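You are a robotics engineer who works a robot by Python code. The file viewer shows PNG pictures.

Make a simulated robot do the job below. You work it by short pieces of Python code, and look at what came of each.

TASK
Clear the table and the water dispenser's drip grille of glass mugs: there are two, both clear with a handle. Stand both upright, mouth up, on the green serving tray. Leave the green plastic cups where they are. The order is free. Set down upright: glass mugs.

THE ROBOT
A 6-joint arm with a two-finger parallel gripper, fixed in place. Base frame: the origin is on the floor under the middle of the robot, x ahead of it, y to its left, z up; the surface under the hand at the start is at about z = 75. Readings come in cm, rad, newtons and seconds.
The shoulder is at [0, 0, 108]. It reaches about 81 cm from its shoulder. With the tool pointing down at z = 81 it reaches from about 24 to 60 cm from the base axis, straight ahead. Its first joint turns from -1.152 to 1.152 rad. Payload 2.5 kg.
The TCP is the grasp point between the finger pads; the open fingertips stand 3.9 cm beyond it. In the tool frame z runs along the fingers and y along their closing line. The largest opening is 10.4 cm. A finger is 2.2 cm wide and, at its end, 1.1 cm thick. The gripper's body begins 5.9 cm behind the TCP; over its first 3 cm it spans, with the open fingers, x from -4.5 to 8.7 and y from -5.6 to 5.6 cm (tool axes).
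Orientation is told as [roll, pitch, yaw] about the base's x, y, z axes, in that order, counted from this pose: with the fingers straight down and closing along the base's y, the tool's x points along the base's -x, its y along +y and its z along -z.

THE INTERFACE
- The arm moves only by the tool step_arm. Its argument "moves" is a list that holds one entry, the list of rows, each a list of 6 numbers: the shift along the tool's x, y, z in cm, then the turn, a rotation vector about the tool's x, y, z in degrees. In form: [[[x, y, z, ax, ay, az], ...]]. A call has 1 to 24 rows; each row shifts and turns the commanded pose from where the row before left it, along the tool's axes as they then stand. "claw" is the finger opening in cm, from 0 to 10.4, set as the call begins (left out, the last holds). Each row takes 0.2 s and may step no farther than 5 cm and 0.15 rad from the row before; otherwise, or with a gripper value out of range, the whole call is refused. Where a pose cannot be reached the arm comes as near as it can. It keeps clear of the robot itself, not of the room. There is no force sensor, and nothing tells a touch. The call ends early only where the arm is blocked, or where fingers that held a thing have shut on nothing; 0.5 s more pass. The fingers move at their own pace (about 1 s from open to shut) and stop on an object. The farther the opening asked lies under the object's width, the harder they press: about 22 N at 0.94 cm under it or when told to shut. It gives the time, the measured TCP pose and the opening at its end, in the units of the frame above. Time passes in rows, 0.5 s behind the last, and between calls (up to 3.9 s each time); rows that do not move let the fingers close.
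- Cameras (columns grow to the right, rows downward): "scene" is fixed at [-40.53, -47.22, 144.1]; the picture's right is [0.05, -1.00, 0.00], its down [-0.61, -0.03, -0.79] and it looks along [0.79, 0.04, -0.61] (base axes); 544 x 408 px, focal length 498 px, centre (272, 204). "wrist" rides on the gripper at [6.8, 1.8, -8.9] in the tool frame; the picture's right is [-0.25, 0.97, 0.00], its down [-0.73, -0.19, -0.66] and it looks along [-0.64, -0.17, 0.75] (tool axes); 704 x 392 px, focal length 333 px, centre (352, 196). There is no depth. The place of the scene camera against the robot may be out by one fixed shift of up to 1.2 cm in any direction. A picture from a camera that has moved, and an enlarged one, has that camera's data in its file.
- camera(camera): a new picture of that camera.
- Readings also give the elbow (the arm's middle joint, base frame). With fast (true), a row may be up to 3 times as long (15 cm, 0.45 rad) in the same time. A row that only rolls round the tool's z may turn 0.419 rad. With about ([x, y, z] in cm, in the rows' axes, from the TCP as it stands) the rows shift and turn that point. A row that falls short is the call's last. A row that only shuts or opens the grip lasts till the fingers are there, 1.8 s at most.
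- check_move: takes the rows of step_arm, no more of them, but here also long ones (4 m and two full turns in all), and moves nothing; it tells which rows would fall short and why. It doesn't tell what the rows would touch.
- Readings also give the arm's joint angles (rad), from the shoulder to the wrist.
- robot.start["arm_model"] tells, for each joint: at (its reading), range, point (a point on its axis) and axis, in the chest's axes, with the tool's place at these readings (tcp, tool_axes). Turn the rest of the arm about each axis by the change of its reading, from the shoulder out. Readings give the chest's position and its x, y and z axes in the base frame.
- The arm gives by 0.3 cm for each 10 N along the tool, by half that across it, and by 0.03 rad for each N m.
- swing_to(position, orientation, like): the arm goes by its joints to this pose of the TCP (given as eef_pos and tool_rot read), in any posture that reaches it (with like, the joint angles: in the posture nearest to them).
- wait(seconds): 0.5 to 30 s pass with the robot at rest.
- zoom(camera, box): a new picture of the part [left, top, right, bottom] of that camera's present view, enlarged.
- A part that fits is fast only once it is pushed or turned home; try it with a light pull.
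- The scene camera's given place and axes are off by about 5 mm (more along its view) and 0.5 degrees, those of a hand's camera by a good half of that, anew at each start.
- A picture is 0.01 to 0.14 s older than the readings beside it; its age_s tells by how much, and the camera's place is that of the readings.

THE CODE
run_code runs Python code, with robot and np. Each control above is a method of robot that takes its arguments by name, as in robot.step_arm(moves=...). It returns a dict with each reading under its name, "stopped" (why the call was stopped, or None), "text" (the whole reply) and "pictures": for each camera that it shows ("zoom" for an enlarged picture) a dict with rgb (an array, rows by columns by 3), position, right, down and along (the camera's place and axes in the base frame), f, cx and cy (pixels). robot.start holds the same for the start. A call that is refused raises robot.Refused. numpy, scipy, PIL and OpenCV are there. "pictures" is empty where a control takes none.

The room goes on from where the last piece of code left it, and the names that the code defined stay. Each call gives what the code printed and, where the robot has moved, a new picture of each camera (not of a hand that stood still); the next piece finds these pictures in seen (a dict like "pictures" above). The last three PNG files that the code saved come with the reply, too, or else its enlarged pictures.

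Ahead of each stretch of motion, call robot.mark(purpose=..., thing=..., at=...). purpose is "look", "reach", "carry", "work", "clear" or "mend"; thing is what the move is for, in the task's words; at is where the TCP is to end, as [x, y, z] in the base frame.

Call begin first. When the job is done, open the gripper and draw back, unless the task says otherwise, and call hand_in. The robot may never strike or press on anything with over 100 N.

Request:
begin()

```text
The code runs in /workdir/runs/start0.
clock: 0.0
eef_pos: [47.96, -6.68, 107.77]
tool_rot: [0.002, 0.001, 0.001]
width: 10.39
joint angles: [0.138, 0.628, 0.0, 1.21, -0.456, 1.552, -0.595]
elbow: [21.38, -2.95, 133.15]
chest position: [0.03, 0.09, 108.04]
chest axes: [[1.0, 0.0002, 0.0], [-0.0002, 1.0, 0.0], [0.0, 0.0, 1.0]]
at 0 s; pictures: scene, wrist
```

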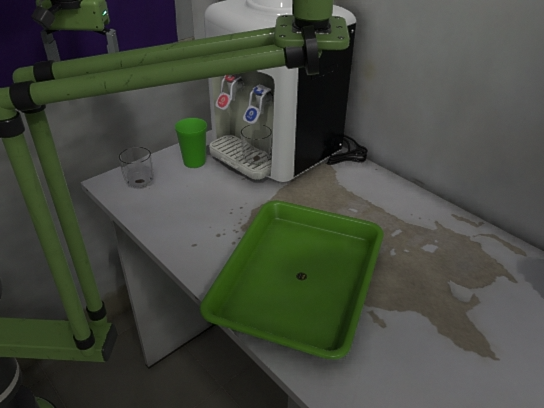

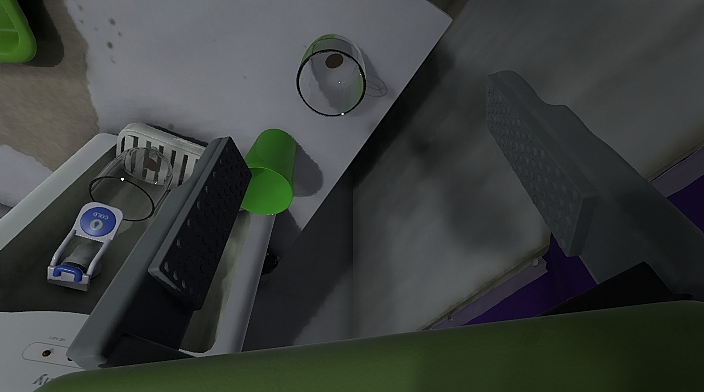

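```python
import json
from PIL import Image
s=robot.start
for k,v in s.items():
    if k!='pictures': print(k,v)
for k,p in s['pictures'].items():
    print(k,{a:b for a,b in p.items() if a!='rgb'})
z1=robot.zoom(camera='scene',box=[100,110,220,200])
z2=robot.zoom(camera='scene',box=[190,70,330,190])
z3=robot.zoom(camera='scene',box=[180,180,420,370])
for i,z in enumerate([z1,z2,z3]):
    p=z['pictures']['zoom']; print(p['rgb'].shape,{a:b for a,b in p.items() if a!='rgb'})
```

```text
stopped None
text clock: 0.0
eef_pos: [47.96, -6.68, 107.77]
tool_rot: [0.002, 0.001, 0.001]
width: 10.39
joint angles: [0.138, 0.628, 0.0, 1.21, -0.456, 1.552, -0.595]
elbow: [21.38, -2.95, 133.15]
chest position: [0.03, 0.09, 108.04]
chest axes: [[1.0, 0.0002, 0.0], [-0.0002, 1.0, 0.0], [0.0, 0.0, 1.0]]
clock 0.0
eef_pos [47.96, -6.68, 107.77]
tool_rot [0.002, 0.001, 0.001]
width 10.39
joint angles [0.138, 0.628, 0.0, 1.21, -0.456, 1.552, -0.595]
elbow [21.38, -2.95, 133.15]
chest position [0.03, 0.09, 108.04]
chest axes [[1.0, 0.0002, 0.0], [-0.0002, 1.0, 0.0], [0.0, 0.0, 1.0]]
arm_model {'at': [0.1384, 0.62832, 0.0, 1.20986, -0.45501, 1.55142, -0.59498], 'range': [[-1.11701, 1.11701], [-1.46608, 2.05949], [0.0, 0.0], [0.03491, 2.56563], [-2.86234, 2.86234], [-2.86234, 2.86234], [-3.00197, 3.00197]], 'point': [[0.0, 0.0, -11.5], [0.0, 0.0, 0.0], [5.76, -0.8, 8.01], [21.4, -2.98, 25.09], [30.37, -4.23, 25.45], [47.91, -6.68, 20.6], [47.91, -6.67, 14.2]], 'axis': [[0.0, 0.0, -1.0], [0.138, 0.9904, 0.0], [0.0, 0.0, 0.0], [0.138, 0.9904, 0.0], [0.9553, -0.1331, -0.2641], [0.4856, 0.7176, -0.4992], [0.0008, 0.0009, -1.0]], 'slides': [False, False, False, False, False, False, False], 'tcp': [47.93, -6.66, -0.25], 'tool_axes': [[-1.0, -0.0003, -0.0008], [-0.0003, 1.0, 0.0009], [0.0008, 0.0009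, -1.0]]}
scene {'position': array([-40.53, -47.22, 144.1 ]), 'right': array([ 0.0545, -0.9985,  0.    ]), 'down': array([-0.6088, -0.0332, -0.7926]), 'along': array([ 0.7915,  0.0432, -0.6097]), 'f': 497.6, 'cx': 272.0, 'cy': 204.0, 'age_s': 0.036}
wrist {'position': array([ 41.02,  -4.87, 116.49]), 'right': array([ 2.506e-01,  9.681e-01, -7.000e-04]), 'down': array([ 0.7304, -0.1886,  0.6564]), 'along': array([ 0.6353, -0.1649, -0.7544]), 'f': 333.1, 'cx': 352.0, 'cy': 196.0, 'age_s': 0.03}
(408, 544, 3) {'position': array([-40.53, -47.22, 144.1 ]), 'right': array([ 0.0545, -0.9985,  0.    ]), 'down': array([-0.6088, -0.0332, -0.7926]), 'along': array([ 0.7915,  0.0432, -0.6097]), 'f': 2255.9, 'cx': 779.7, 'cy': 426.1, 'age_s': 0.036}
(408, 544, 3) {'position': array([-40.53, -47.22, 144.1 ]), 'right': array([ 0.0545, -0.9985,  0.    ]), 'down': array([-0.6088, -0.0332, -0.7926]), 'along': array([ 0.7915,  0.0432, -0.6097]), 'f': 1691.9, 'cx': 312.8, 'cy': 455.6, 'age_s': 0.036}
(408, 544, 3) {'position': array([-40.53, -47.22, 144.1 ]), 'right': array([ 0.0545, -0.9985,  0.    ]), 'down': array([-0.6088, -0.0332, -0.7926]), 'along': array([ 0.7915,  0.0432, -0.6097]), 'f': 1068.6, 'cx': 211.9, 'cy': 51.5, 'age_s': 0.036}
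at 0 s; pictures: 002_zoom.png, 003_zoom.png, 004_zoom.png
```

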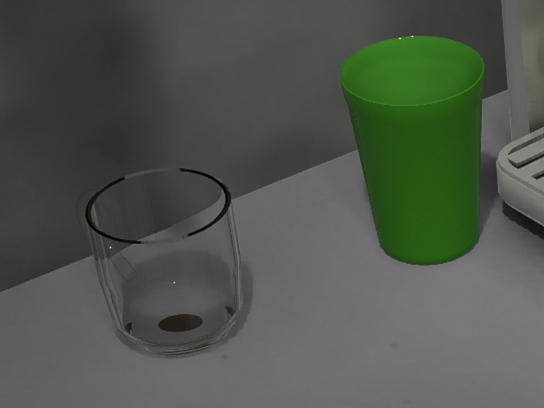

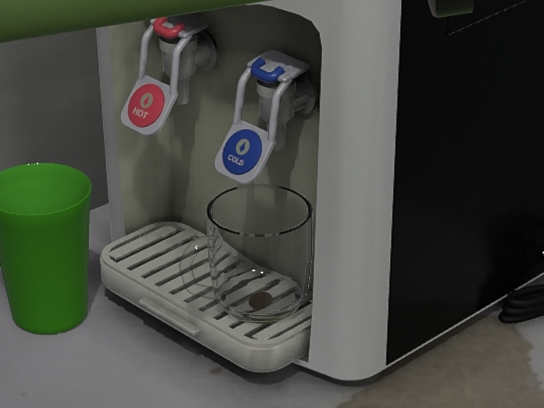

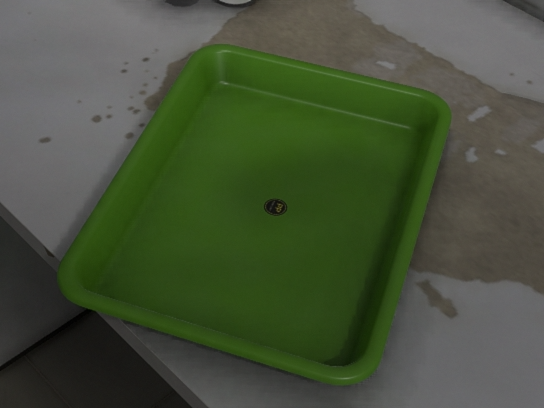

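```python
import cv2
from scipy.spatial.transform import Rotation as Rot
def ray(p,u,v):
    d=p['along']+p['right']*(u-p['cx'])/p['f']+p['down']*(v-p['cy'])/p['f']
    return np.array(p['position'],float),d/np.linalg.norm(d)
def hit(p,u,v,z):
    o,d=ray(p,u,v); return o+d*(z-o[2])/d[2]
def proj(p,X):
    X=np.atleast_2d(X)-p['position']
    zz=X@p['along']
    return np.stack([p['cx']+p['f']*(X@p['right'])/zz,p['cy']+p['f']*(X@p['down'])/zz],1)
def tri(lst):
    A=np.zeros((3,3));b=np.zeros(3)
    for p,u,v in lst:
        o,d=ray(p,u,v);M=np.eye(3)-np.outer(d,d);A+=M;b+=M@o
    X=np.linalg.solve(A,b)
    return X,[np.linalg.norm(np.cross(X-ray(p,u,v)[0],ray(p,u,v)[1])) for p,u,v in lst]
def save(p,name,g=0.6,sc=2):
    im=(255*(p['rgb']/255.)**g).astype(np.uint8)
    im=cv2.resize(im,None,fx=sc,fy=sc,interpolation=cv2.INTER_CUBIC)
    Image.fromarray(im).save(name); return im
def Z(cam,box): return robot.zoom(camera=cam,box=box)['pictures']['zoom']
S0=s['pictures']['scene'];W0=s['pictures']['wrist']
sA=Z('scene',[96,135,176,195]); sB=Z('scene',[205,100,305,175+0])
wA=Z('wrist',[270,20,450,120]); wB=Z('wrist',[20,110,290,260+0])
save(sB,'sB.png');save(wA,'wA.png');save(wB,'wB.png')
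```

```text
at 0 s; pictures: sB.png, wA.png, wB.png
```

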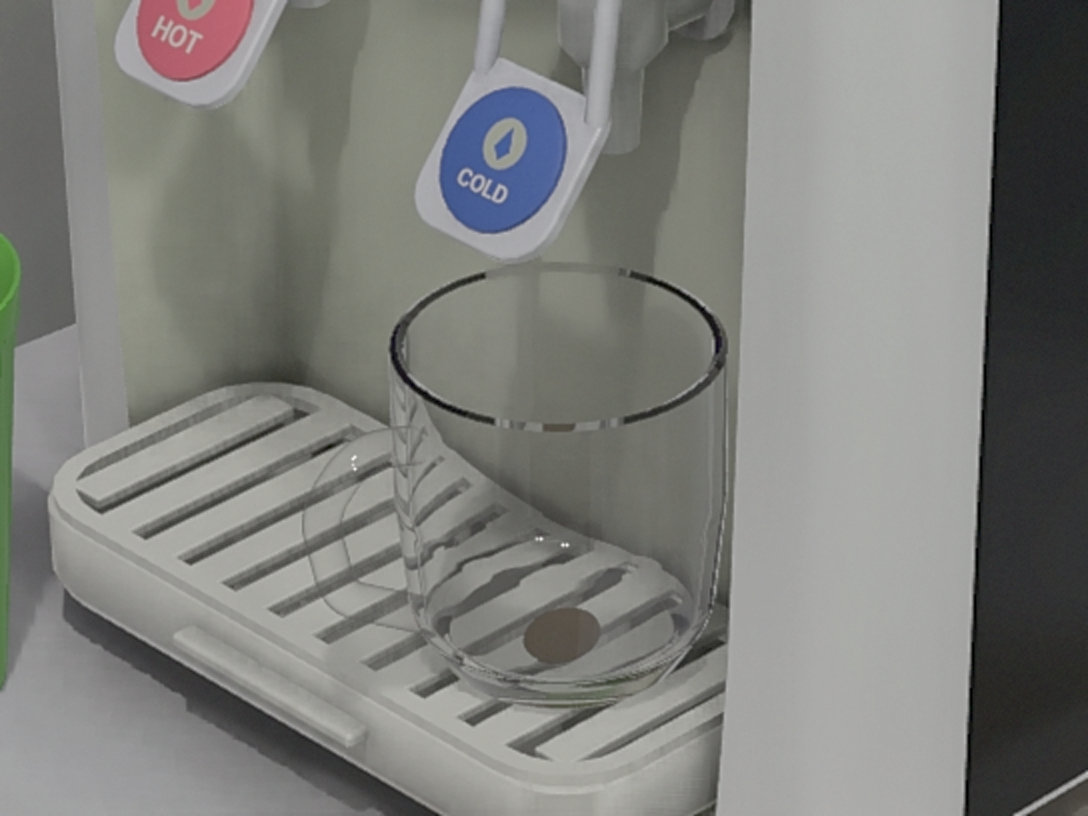

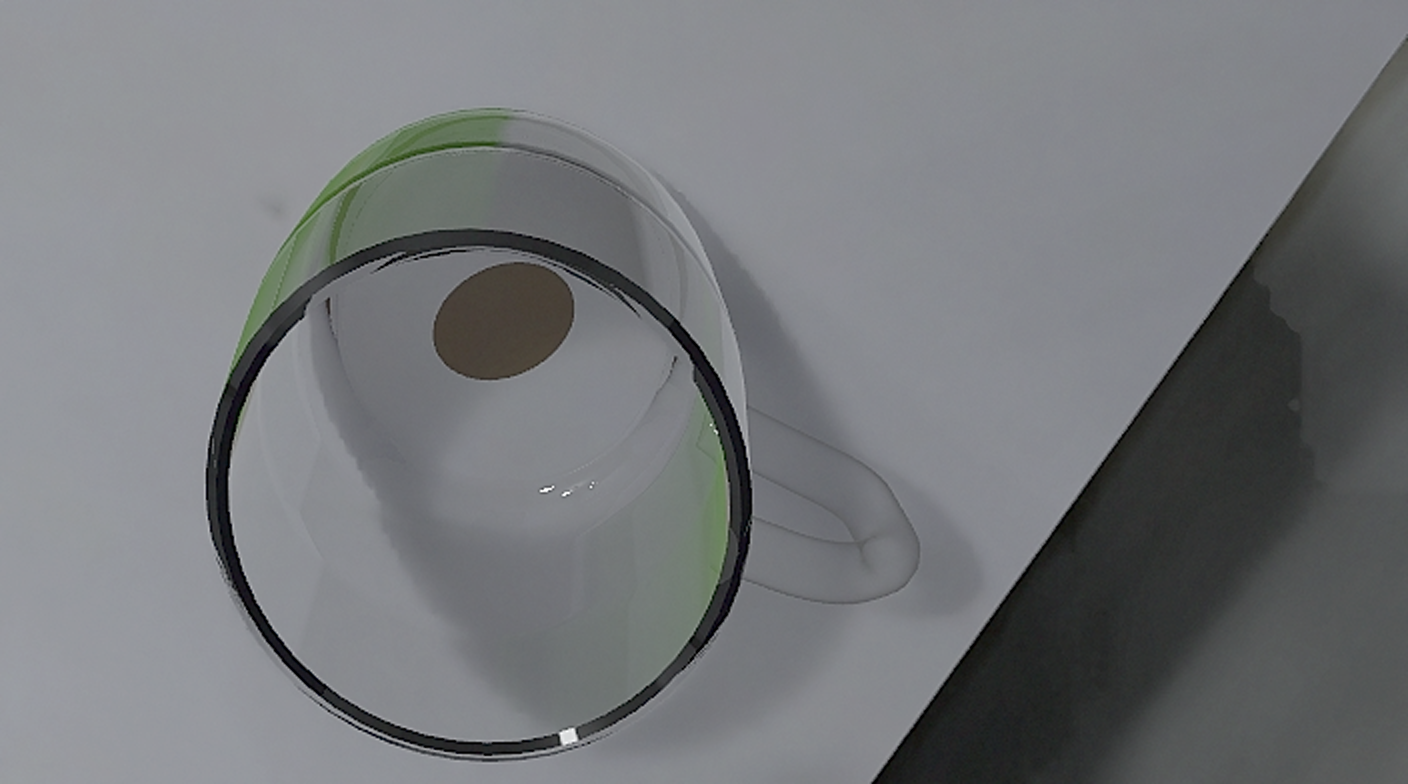

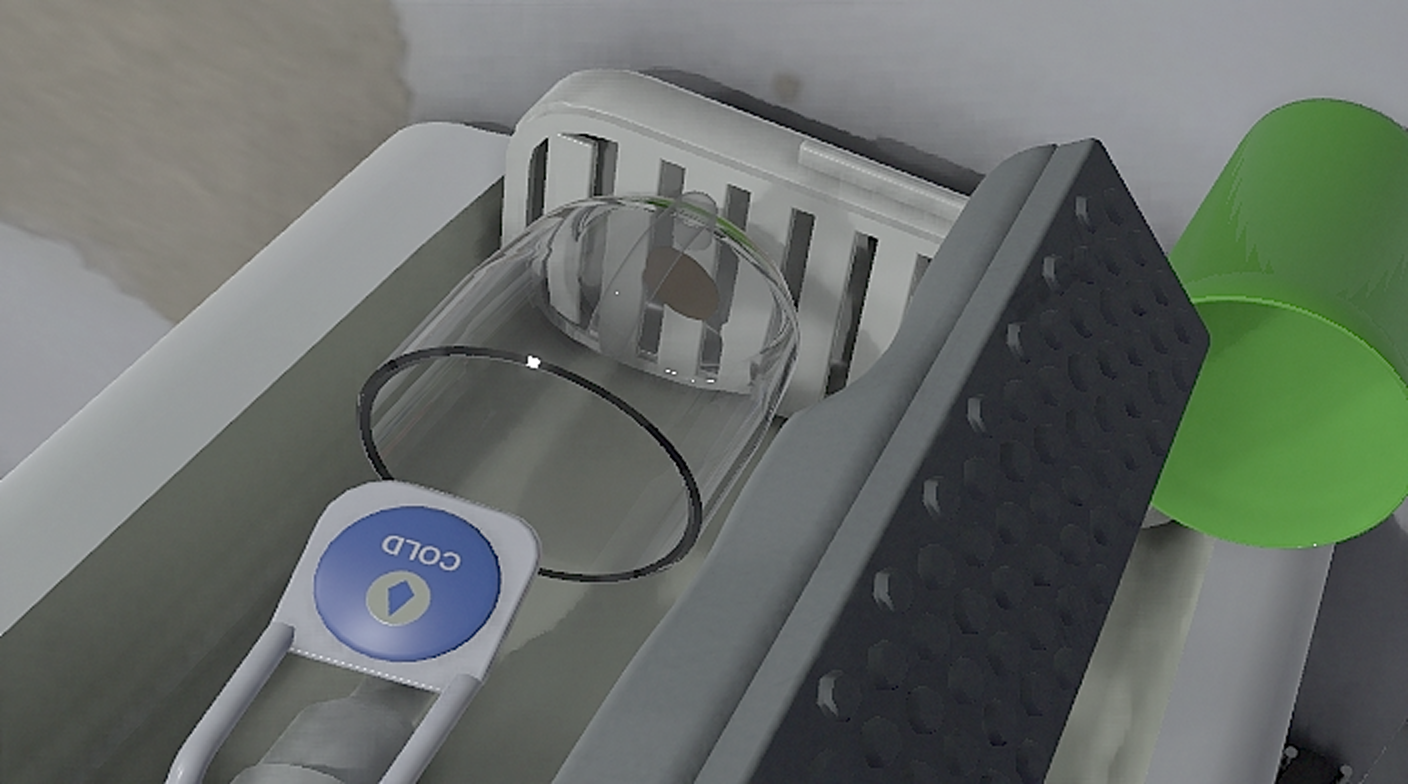

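```python
wC=Z('wrist',[0,0,352,196]); wD=Z('wrist',[0,196,352,392])
save(sA,'sA.png');save(wC,'wC.png');save(wD,'wD.png')
print('sticker B',tri([(sB,561/2,636/2),(wB,682/2,284/2)]))
print('cold',tri([(sB,505/2,143/2),(wB,398/2,598/2)]))
print('sticker A',tri([(z1['pictures']['zoom'],181,323),(wA,503/2,321/2)]))
```

```text
sticker B (array([ 59.78095061, -37.88459903,  80.05361325]), [np.float64(0.3151406339738338), np.float64(0.31514063397383113)])
cold (array([ 58.73234933, -37.10327278,  92.50315703]), [np.float64(0.3218424239043314), np.float64(0.3218424239043106)])
sticker A (array([ 53.92375207, -10.58108809,  76.6155902 ]), [np.float64(0.28948301616307465), np.float64(0.2894830161630739)])
at 0 s; pictures: sA.png, wC.png, wD.png
```

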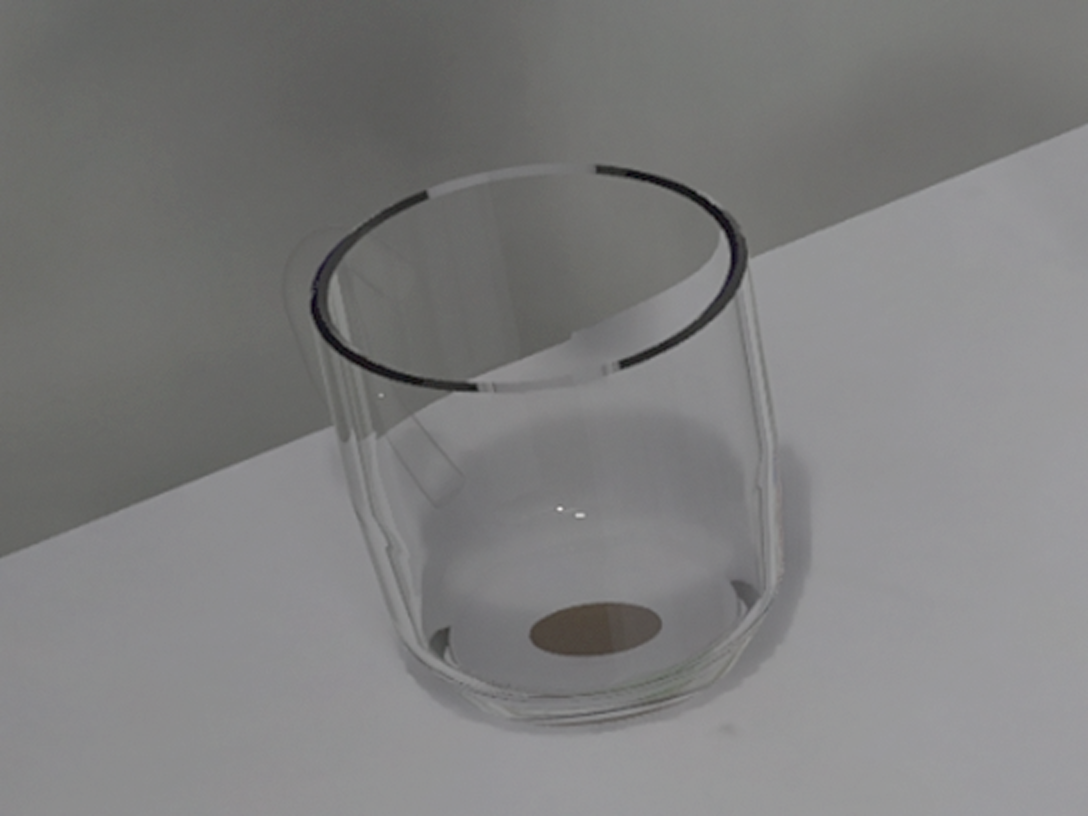

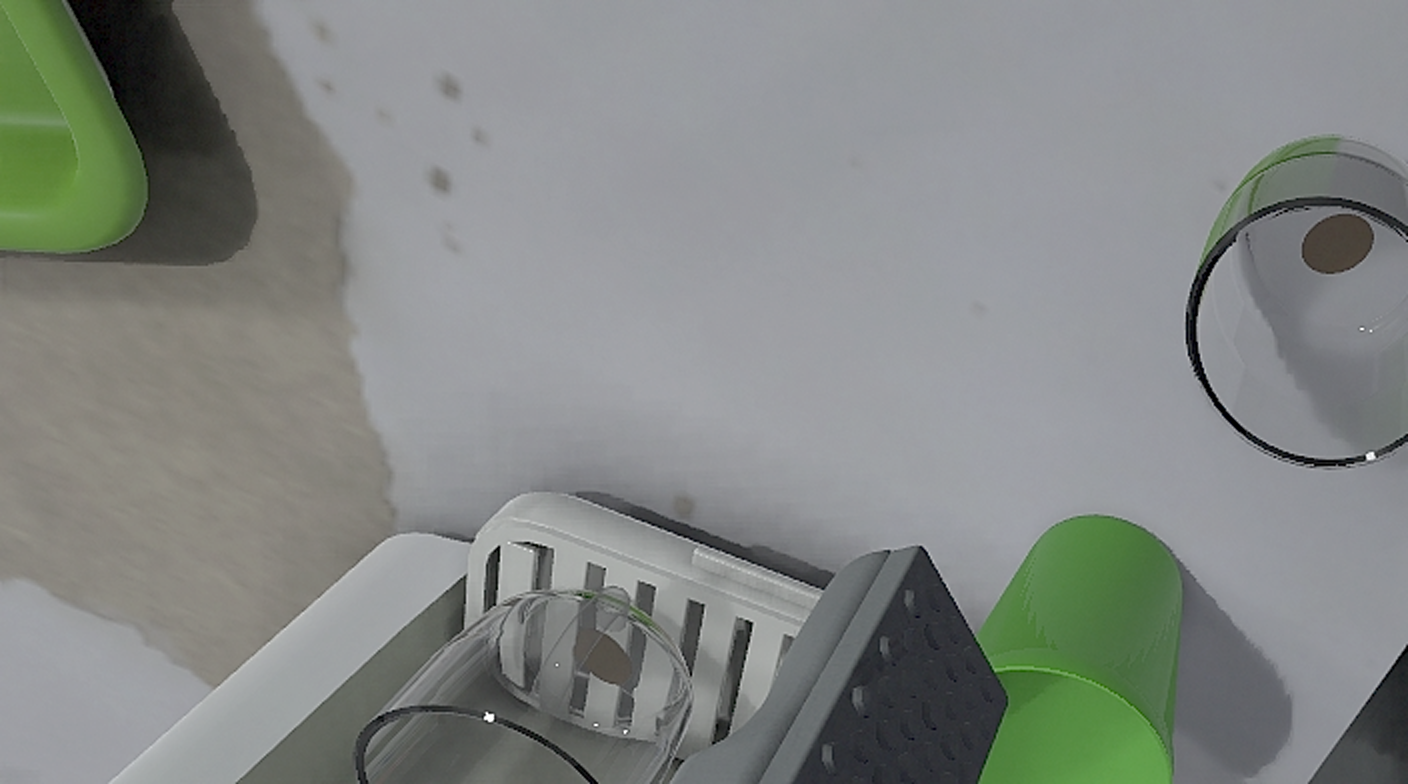

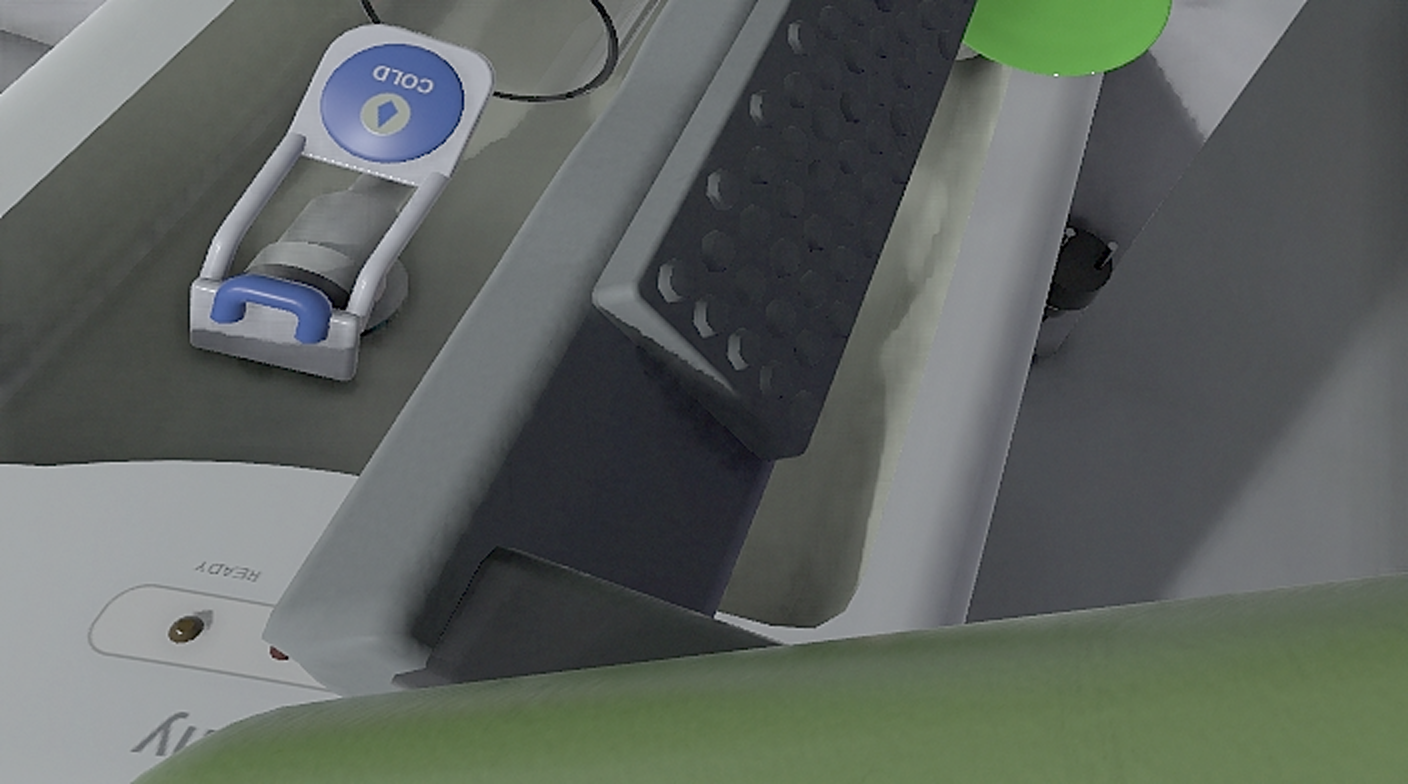

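```python
a=Z('scene',[0,0,200,150]); b=Z('scene',[200,0,380,135]); 
save(a,'a.png');save(b,'b.png');
im=save(S0,'c.png')
am=s['arm_model']
pts=np.array(am['point']+[am['tcp']])+np.array(s['chest position'])
print(proj(S0,pts))
```

```text
[[ -82.84068006  294.09165337]
 [-127.1638307   224.54423841]
 [-119.80724872  136.98564127]
 [ -80.94098846  -59.26562061]
 [ -30.1648134   -75.4213043 ]
 [  52.95085207  -59.2200699 ]
 [  62.93671048  -17.49411384]
 [  82.53401625   63.92278893]]
at 0 s; pictures: a.png, b.png, c.png
```

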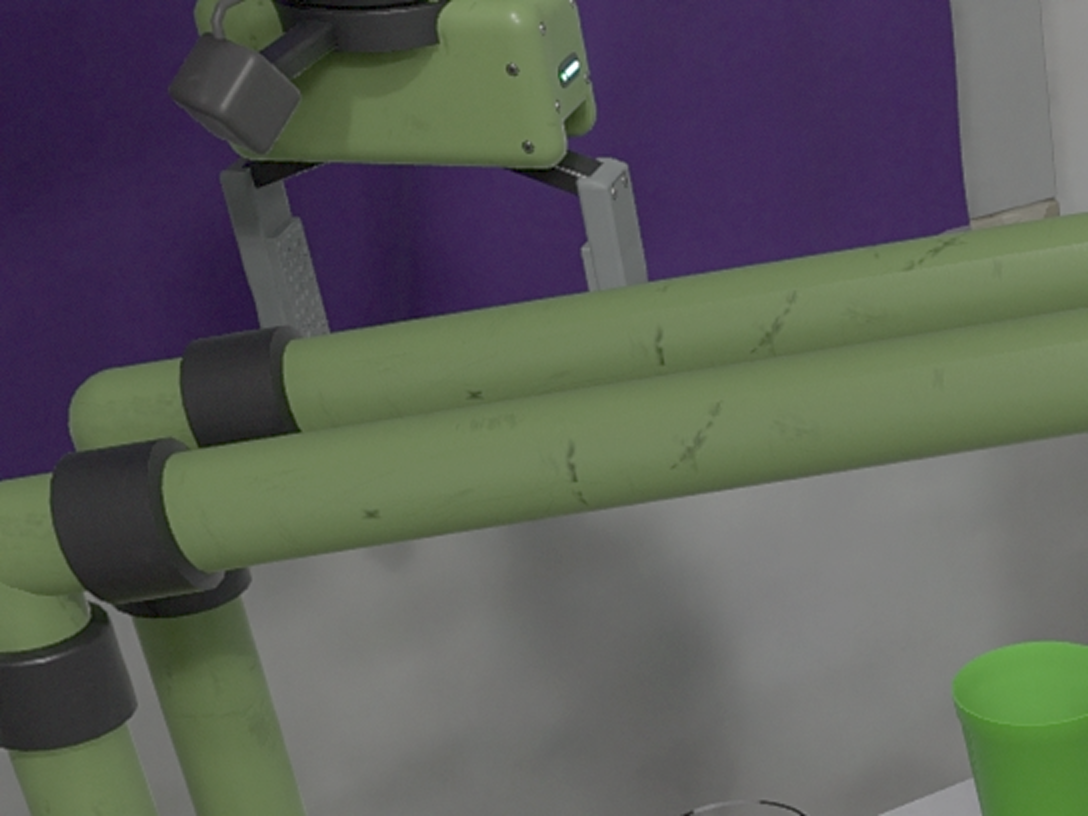

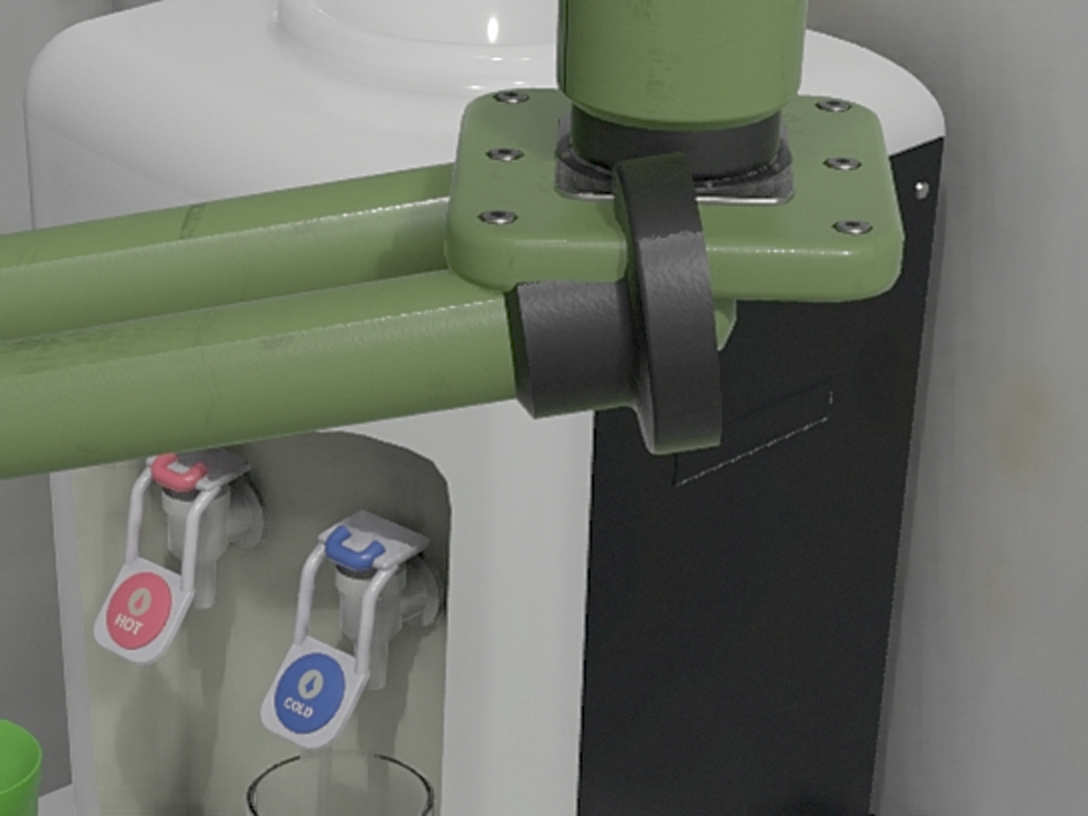

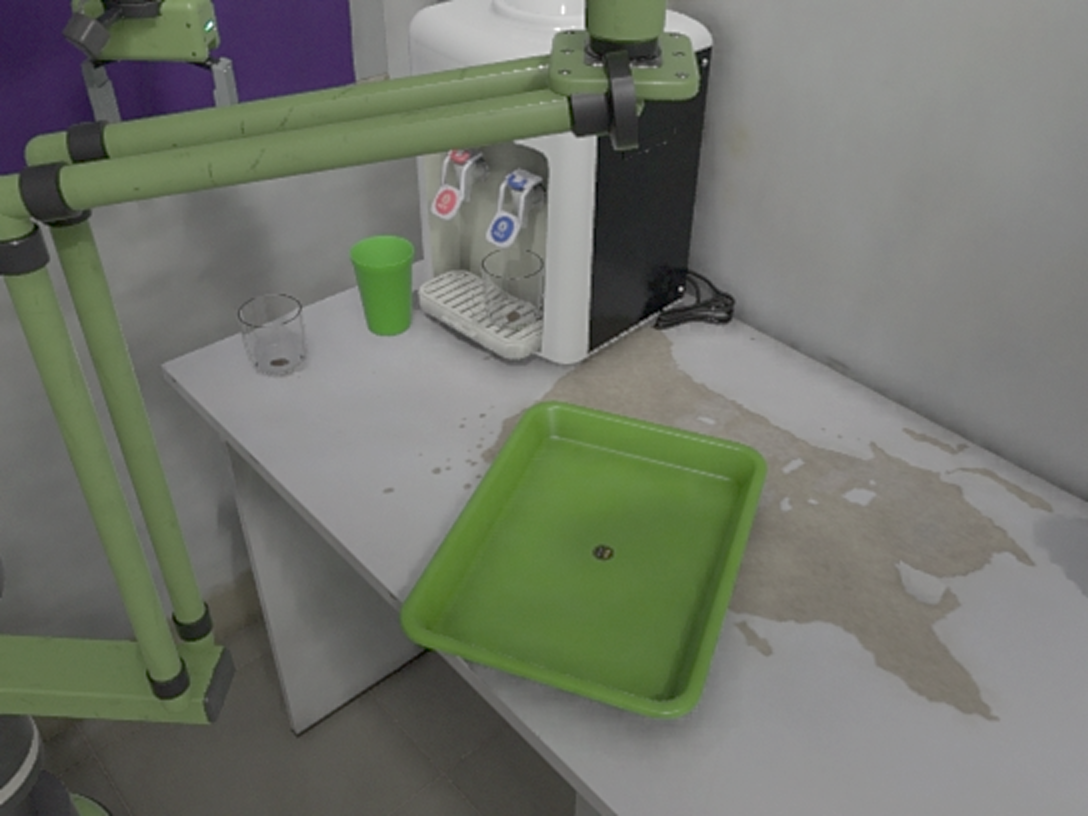

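```python
def hitx(p,u,v,x):
    o,d=ray(p,u,v); return o+d*(x-o[0])/d[0]
for uv in [(0,330),(90,330),(20,85),(310,45)]: print(uv,hitx(S0,*uv,0).round(1))
sC=Z('scene',[140,160,280,265])
im=save(sC,'a.png')
sp=[(447,86),(439,179),(480,135),(452,241),(321,30),(326,87),(685,505),(1219,184),(979,308)]
for i,(u,v) in enumerate(sp):
    X=hit(wC,u/2,v/2,75); q=proj(sC,X)[0]*2; print(i,X.round(2),q.round(0))
    cv2.circle(im,tuple(int(t) for t in q),3,(255,0,0),-1); cv2.putText(im,str(i),(int(q[0])+5,int(q[1])-5),0,0.5,(255,0,0))
Image.fromarray(im).save('a.png')
```

```text
(0, 330) [ 0.  -8.5 90. ]
(90, 330) [  0.  -21.   90.9]
(20, 85) [  0.  -22.4 125.4]
(310, 45) [  0.  -48.1 129.5]
0 [ 43.74 -33.76  75.  ] [713. 449.]
1 [ 45.81 -35.76  75.  ] [791. 406.]
2 [ 45.08 -33.75  75.  ] [718. 419.]
3 [ 47.43 -36.66  75.  ] [828. 372.]
4 [ 41.67 -36.13  75.  ] [789. 499.]
5 [ 42.9 -37.1  75. ] [828. 472.]
6 [ 57.14 -35.15  75.  ] [809. 178.]
7 [ 51.73 -13.46  75.  ] [ 75. 259.]
8 [ 53.35 -22.04  75.  ] [367. 236.]
at 0 s; pictures: a.png
```

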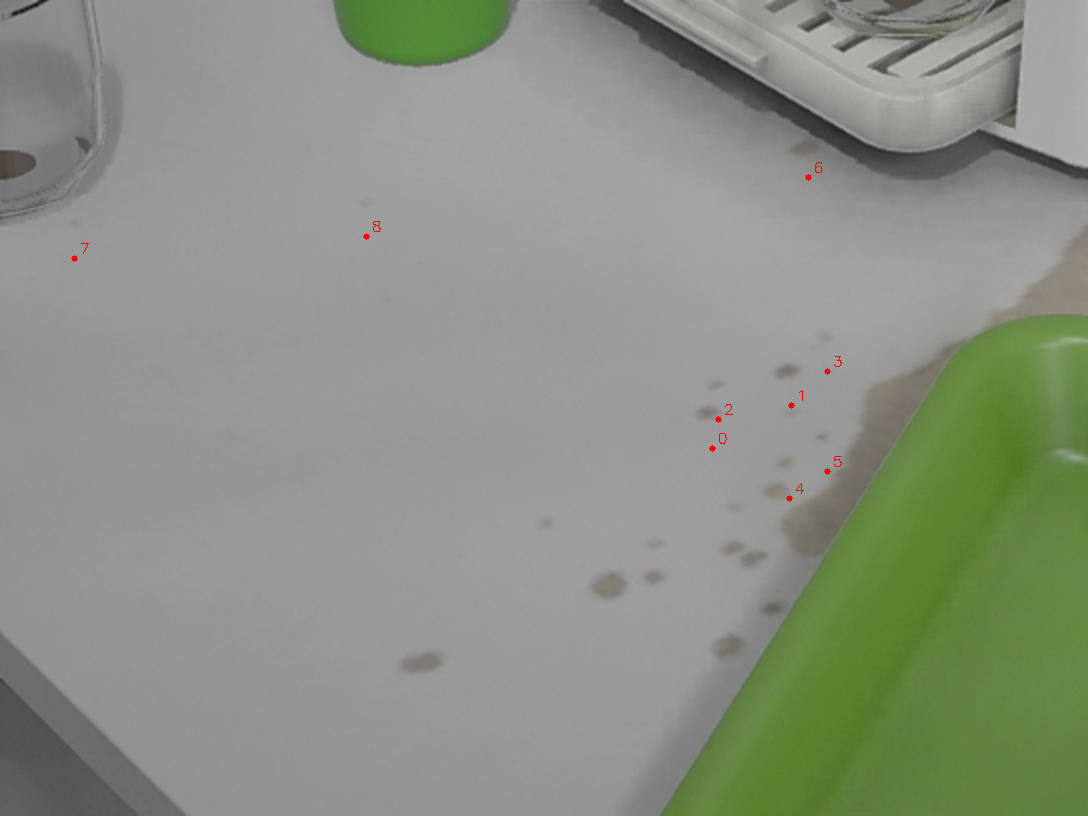

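```python
from scipy.optimize import least_squares
sq=[(708,413),(787,371),(715,384),(826,337),(785,462),(822,437),(805,147),(74,222),(365,202)]
for a,b in zip(sp,sq): 
    X,e=tri([(wC,a[0]/2,a[1]/2),(sC,b[0]/2,b[1]/2)]); print(X.round(2),np.round(e,2))
def adj(p,dp,dr=np.zeros(3)):
    R=Rot.from_rotvec(dr).as_matrix(); q=dict(p); q['position']=p['position']+dp
    for k in('right','down','along'): q[k]=R@p[k]
    return q
for zt in (74.5,75,75.5):
    Xs=np.array([hit(wC,a[0]/2,a[1]/2,zt) for a in sp])
    def res(x):
        q=adj(sC,x[:3],x[3:])
        return np.r_[(proj(q,Xs)-np.array(sq)/2).ravel()/1.5,x[:3]/0.8,x[3:]/0.009]
    r=least_squares(res,np.zeros(6)); print(zt,r.x.round(4),r.cost)
    if zt==75: SC=r.x.copy()
def SA(p): return adj(p,SC[:3],SC[3:])
# rim outer edge points
rA_w=np.array([(207,480),(232,372),(308,283),(400,238),(480,229),(580,251),(680,322),(735,415),(752,500),(735,600),(660,700),(570,748),(480,760),(380,738),(290,675),(230,580)])/2
rA_s=np.array([(311,300),(335,245),(427,190),(520,166),(597,164),(690,186),(747,258),(715,317),(620,369),(480,391),(400,381),(335,345)])/2
rB_w=np.array([(359,410),(385,362),(450,345),(533,356),(620,394),(680,453),(703,515),(680,562),(600,582),(545,576),(385,480)])/2
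rB_s=np.array([(391,350),(420,301),(485,271),(560,262),(630,269),(700,299),(727,345),(700,392),(622,425),(560,431),(495,425),(420,395)])/2
def fitrim(obs,x0):
    def res(x):
        out=[]
        for p,uv in obs:
            for u,v in uv:
                X=hit(p,u,v,x[2]); out.append(np.hypot(*(X[:2]-x[:2]))-x[3])
        return out
    r=least_squares(res,x0); return r.x.round(2),np.abs(r.fun).max().round(2)
print('A',fitrim([(wA,rA_w),(SA(sA),rA_s)],[54,-10,83,4]))
print('B',fitrim([(wB,rB_w),(SA(sB),rB_s)],[60,-38,87,4]))
print('sticker B',tri([(SA(sB),561/2,636/2),(wB,682/2,284/2)]))
print('cold',tri([(SA(sB),505/2,143/2),(wB,398/2,598/2)]))
print('sticker A',tri([(SA(sA),596/2,629/2),(wA,503/2,321/2)]))
```

```text
[ 43.85 -33.43  75.92] [0.3 0.3]
[ 45.9  -35.45  75.89] [0.32 0.32]
[ 45.18 -33.46  75.9 ] [0.32 0.32]
[ 47.52 -36.39  75.86] [0.36 0.36]
[ 41.83 -35.81  75.89] [0.32 0.32]
[ 43.02 -36.75  75.87] [0.29 0.29]
[ 57.05 -34.86  75.89] [0.34 0.34]
[ 51.56 -13.43  76.3 ] [0.28 0.28]
[ 53.23 -21.88  76.1 ] [0.32 0.32]
74.5 [-1.4232 -0.6191  0.0373 -0.0033  0.004   0.002 ] 3.281906005737426
75 [-0.6509 -0.1497 -0.2129 -0.0033  0.0034  0.0021] 1.4159290296084623
75.5 [ 0.1272  0.3221 -0.4644 -0.0033  0.0027  0.0022] 1.2534141562302807
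A (array([ 54.2 , -10.55,  82.58,   3.62]), np.float64(0.12))
B (array([ 59.88, -38.27,  86.54,   3.62]), np.float64(0.18))
sticker B (array([ 59.85362393, -38.15586752,  79.25684746]), [np.float64(0.07356808869528515), np.float64(0.07356808869530655)])
cold (array([ 58.72956968, -37.29179638,  91.91507213]), [np.float64(0.08848588107842106), np.float64(0.08848588107843175)])
sticker A (array([ 54.19039248, -10.53063458,  75.26425824]), [np.float64(0.01334886961731991), np.float64(0.013348869617314095)])
at 0 s; pictures: none, as the robot has not moved
```

```python
def ortho(p,z,x0,x1,y0,y1,res=30,g=0.6,step=2):
    # image: up = +x, left = +y
    H=int((x1-x0)*res);Wd=int((y1-y0)*res)
    xs=x1-np.arange(H)/res; ys=y1-np.arange(Wd)/res
    X=np.stack(np.broadcast_arrays(xs[:,None],ys[None,:],z),-1).reshape(-1,3)
    uv=proj(p,X).reshape(H,Wd,2).astype(np.float32)-0.5
    im=cv2.remap((255*(p['rgb']/255.)**g).astype(np.uint8),uv[...,0],uv[...,1],cv2.INTER_CUBIC)
    ov=im.copy()
    for x in range(int(np.ceil(x0/step)*step),int(x1),step):
        r=int((x1-x)*res); cv2.line(ov,(0,r),(Wd,r),(255,255,0),1); 
    for y in range(int(np.ceil(y0/step)*step),int(y1),step):
        c=int((y1-y)*res); cv2.line(ov,(c,0),(c,H),(255,255,0),1); 
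    im=cv2.addWeighted(ov,0.3,im,0.7,0)
    for x in range(int(np.ceil(x0/step)*step),int(x1),step): cv2.putText(im,str(x),(2,int((x1-x)*res)-2),0,0.45,(255,0,0))
    for y in range(int(np.ceil(y0/step)*step),int(y1),step): cv2.putText(im,str(y),(int((y1-y)*res)+2,12),0,0.45,(255,0,0))
    return im
sD=Z('scene',[195,105,315,195])
Image.fromarray(ortho(SA(sD),79,48,76,-52,-20)).save('a.png')
Image.fromarray(ortho(wB,79,48,76,-52,-20)).save('b.png')
save(sD,'c.png');
```

```text
at 0 s; pictures: a.png, b.png, c.png
```

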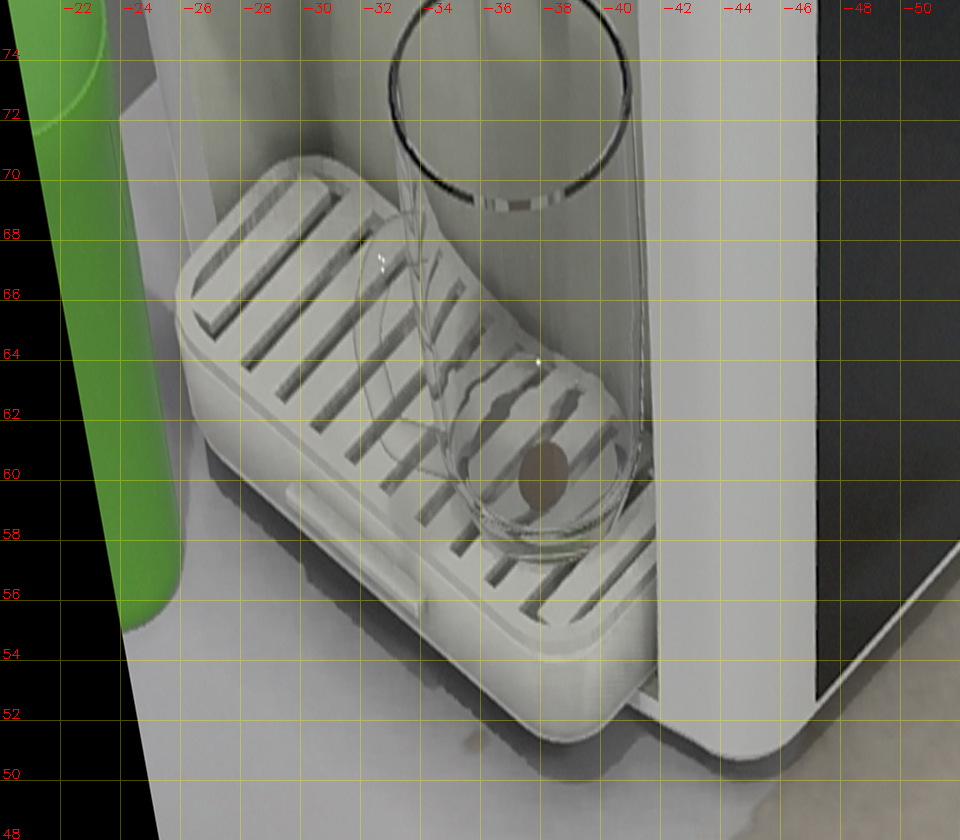

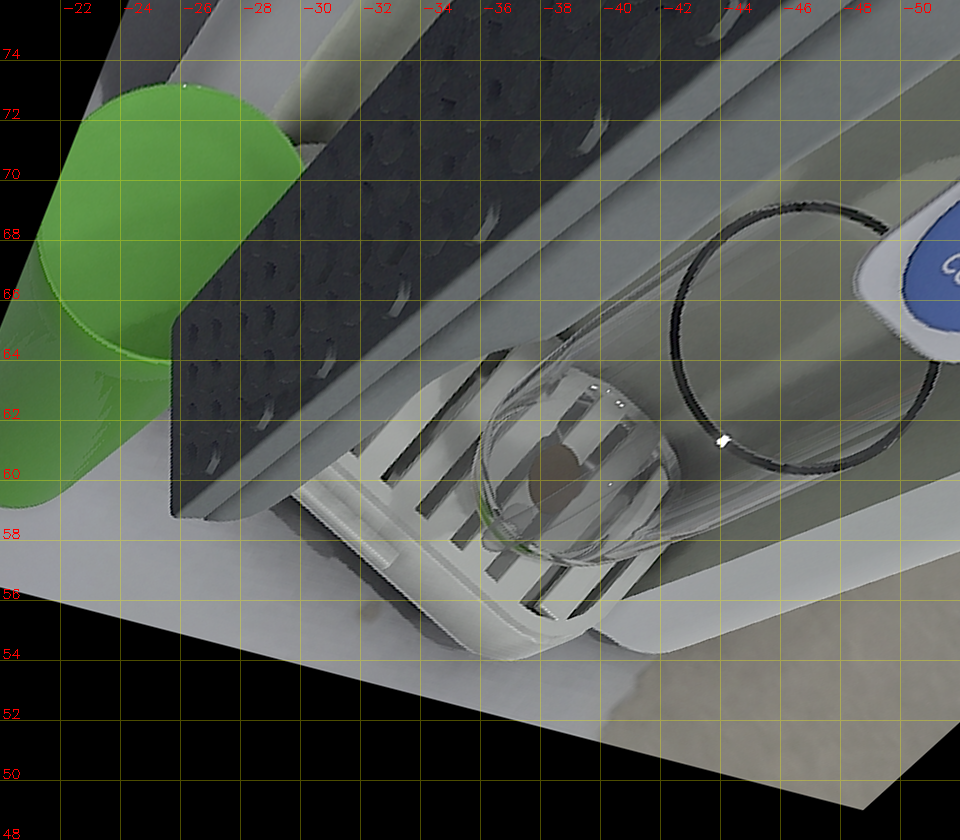

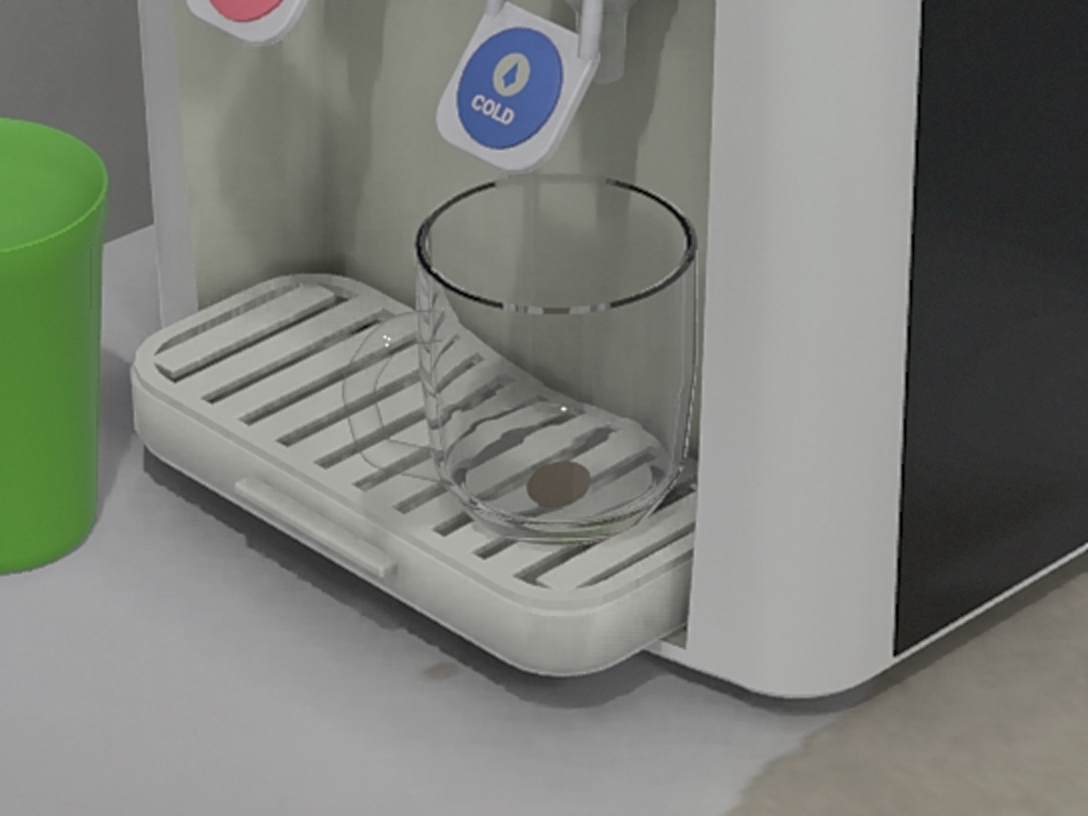

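```python
sT=Z('scene',[190,190,400,365])
def greenmask(p):
    r=p['rgb'].astype(int); return ((r[...,1]-r[...,2]>22)&(r[...,1]-r[...,0]>12)).astype(np.uint8)
m=greenmask(sT); cs,_=cv2.findContours(m,cv2.RETR_EXTERNAL,cv2.CHAIN_APPROX_NONE); cT=max(cs,key=cv2.contourArea)[:,0,:]+0.5
wc=np.array([(65,0),(100,70),(130,130),(147,180),(135,225),(100,248),(60,254),(0,251)])/2
for z in (77,78,78.5,79,79.5,80,81):
    P=np.array([hit(SA(sT),u,v,z)[:2] for u,v in cT]); Q=np.array([hit(wC,u,v,z)[:2] for u,v in wc])
    print(z,np.round([cv2.pointPolygonTest(P.astype(np.float32),tuple(map(float,q)),True) for q in Q],2))
Image.fromarray(ortho(SA(sT),78.7,8,52,-74,-30,res=20)).save('a.png')
Image.fromarray(ortho(SA(sT),75.3,8,52,-74,-30,res=20)).save('b.png')
R0=np.diag([-1.,1,-1])
def Rof(rpy): return Rot.from_euler('xyz',rpy).as_matrix()@R0
def rpyof(R): return Rot.from_matrix(R@R0.T).as_euler('xyz')
def intool(p,st):
    R=Rof(st['tool_rot']); q=dict(p); q['position']=R.T@(p['position']-np.array(st['eef_pos']))
    for k in('right','down','along'): q[k]=R.T@p[k]
    return q
def hity(p,u,v,y):
    o,d=ray(p,u,v); return o+d*(y-o[1])/d[1]
print(intool(W0,s)['position'])
for p,uv in [(wB,(1097,140)),(wB,(1208,340)),(wD,(640,290)),(wD,(805,452)),(wD,(497,548)),(wD,(420,645))]:
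    print(uv,hity(intool(p,s),uv[0]/2,uv[1]/2,-5.2).round(2))
wE=Z('wrist',[400,50,704,340]); save(wE,'c.png');
```

```text
77 [1.28 1.35 1.41 1.68 1.78 1.17 0.93 0.96]
78 [-0.04  0.05  0.08  0.19  0.29  0.27  0.18  0.17]
78.5 [-0.7  -0.62 -0.59 -0.55 -0.36 -0.22 -0.27 -0.2 ]
79 [-1.38 -1.31 -1.33 -1.34 -1.15 -0.86 -0.73 -0.65]
79.5 [-2.04 -1.99 -2.08 -2.14 -1.95 -1.62 -1.28 -1.04]
80 [-2.72 -2.65 -2.82 -2.94 -2.75 -2.35 -1.92 -1.52]
81 [-4.08 -4.12 -4.32 -4.54 -4.36 -3.88 -3.35 -2.66]
[ 6.94690306  1.83436156 -8.70940615]
(1097, 140) [ 0.97 -5.2   3.85]
(1208, 340) [-1.15 -5.2   3.79]
(640, 290) [ 0.98 -5.2  -3.12]
(805, 452) [-1.15 -5.2  -3.14]
(497, 548) [ 1.02 -5.2  -4.97]
(420, 645) [ 1.16 -5.2  -5.58]
at 0 s; pictures: a.png, b.png, c.png
```

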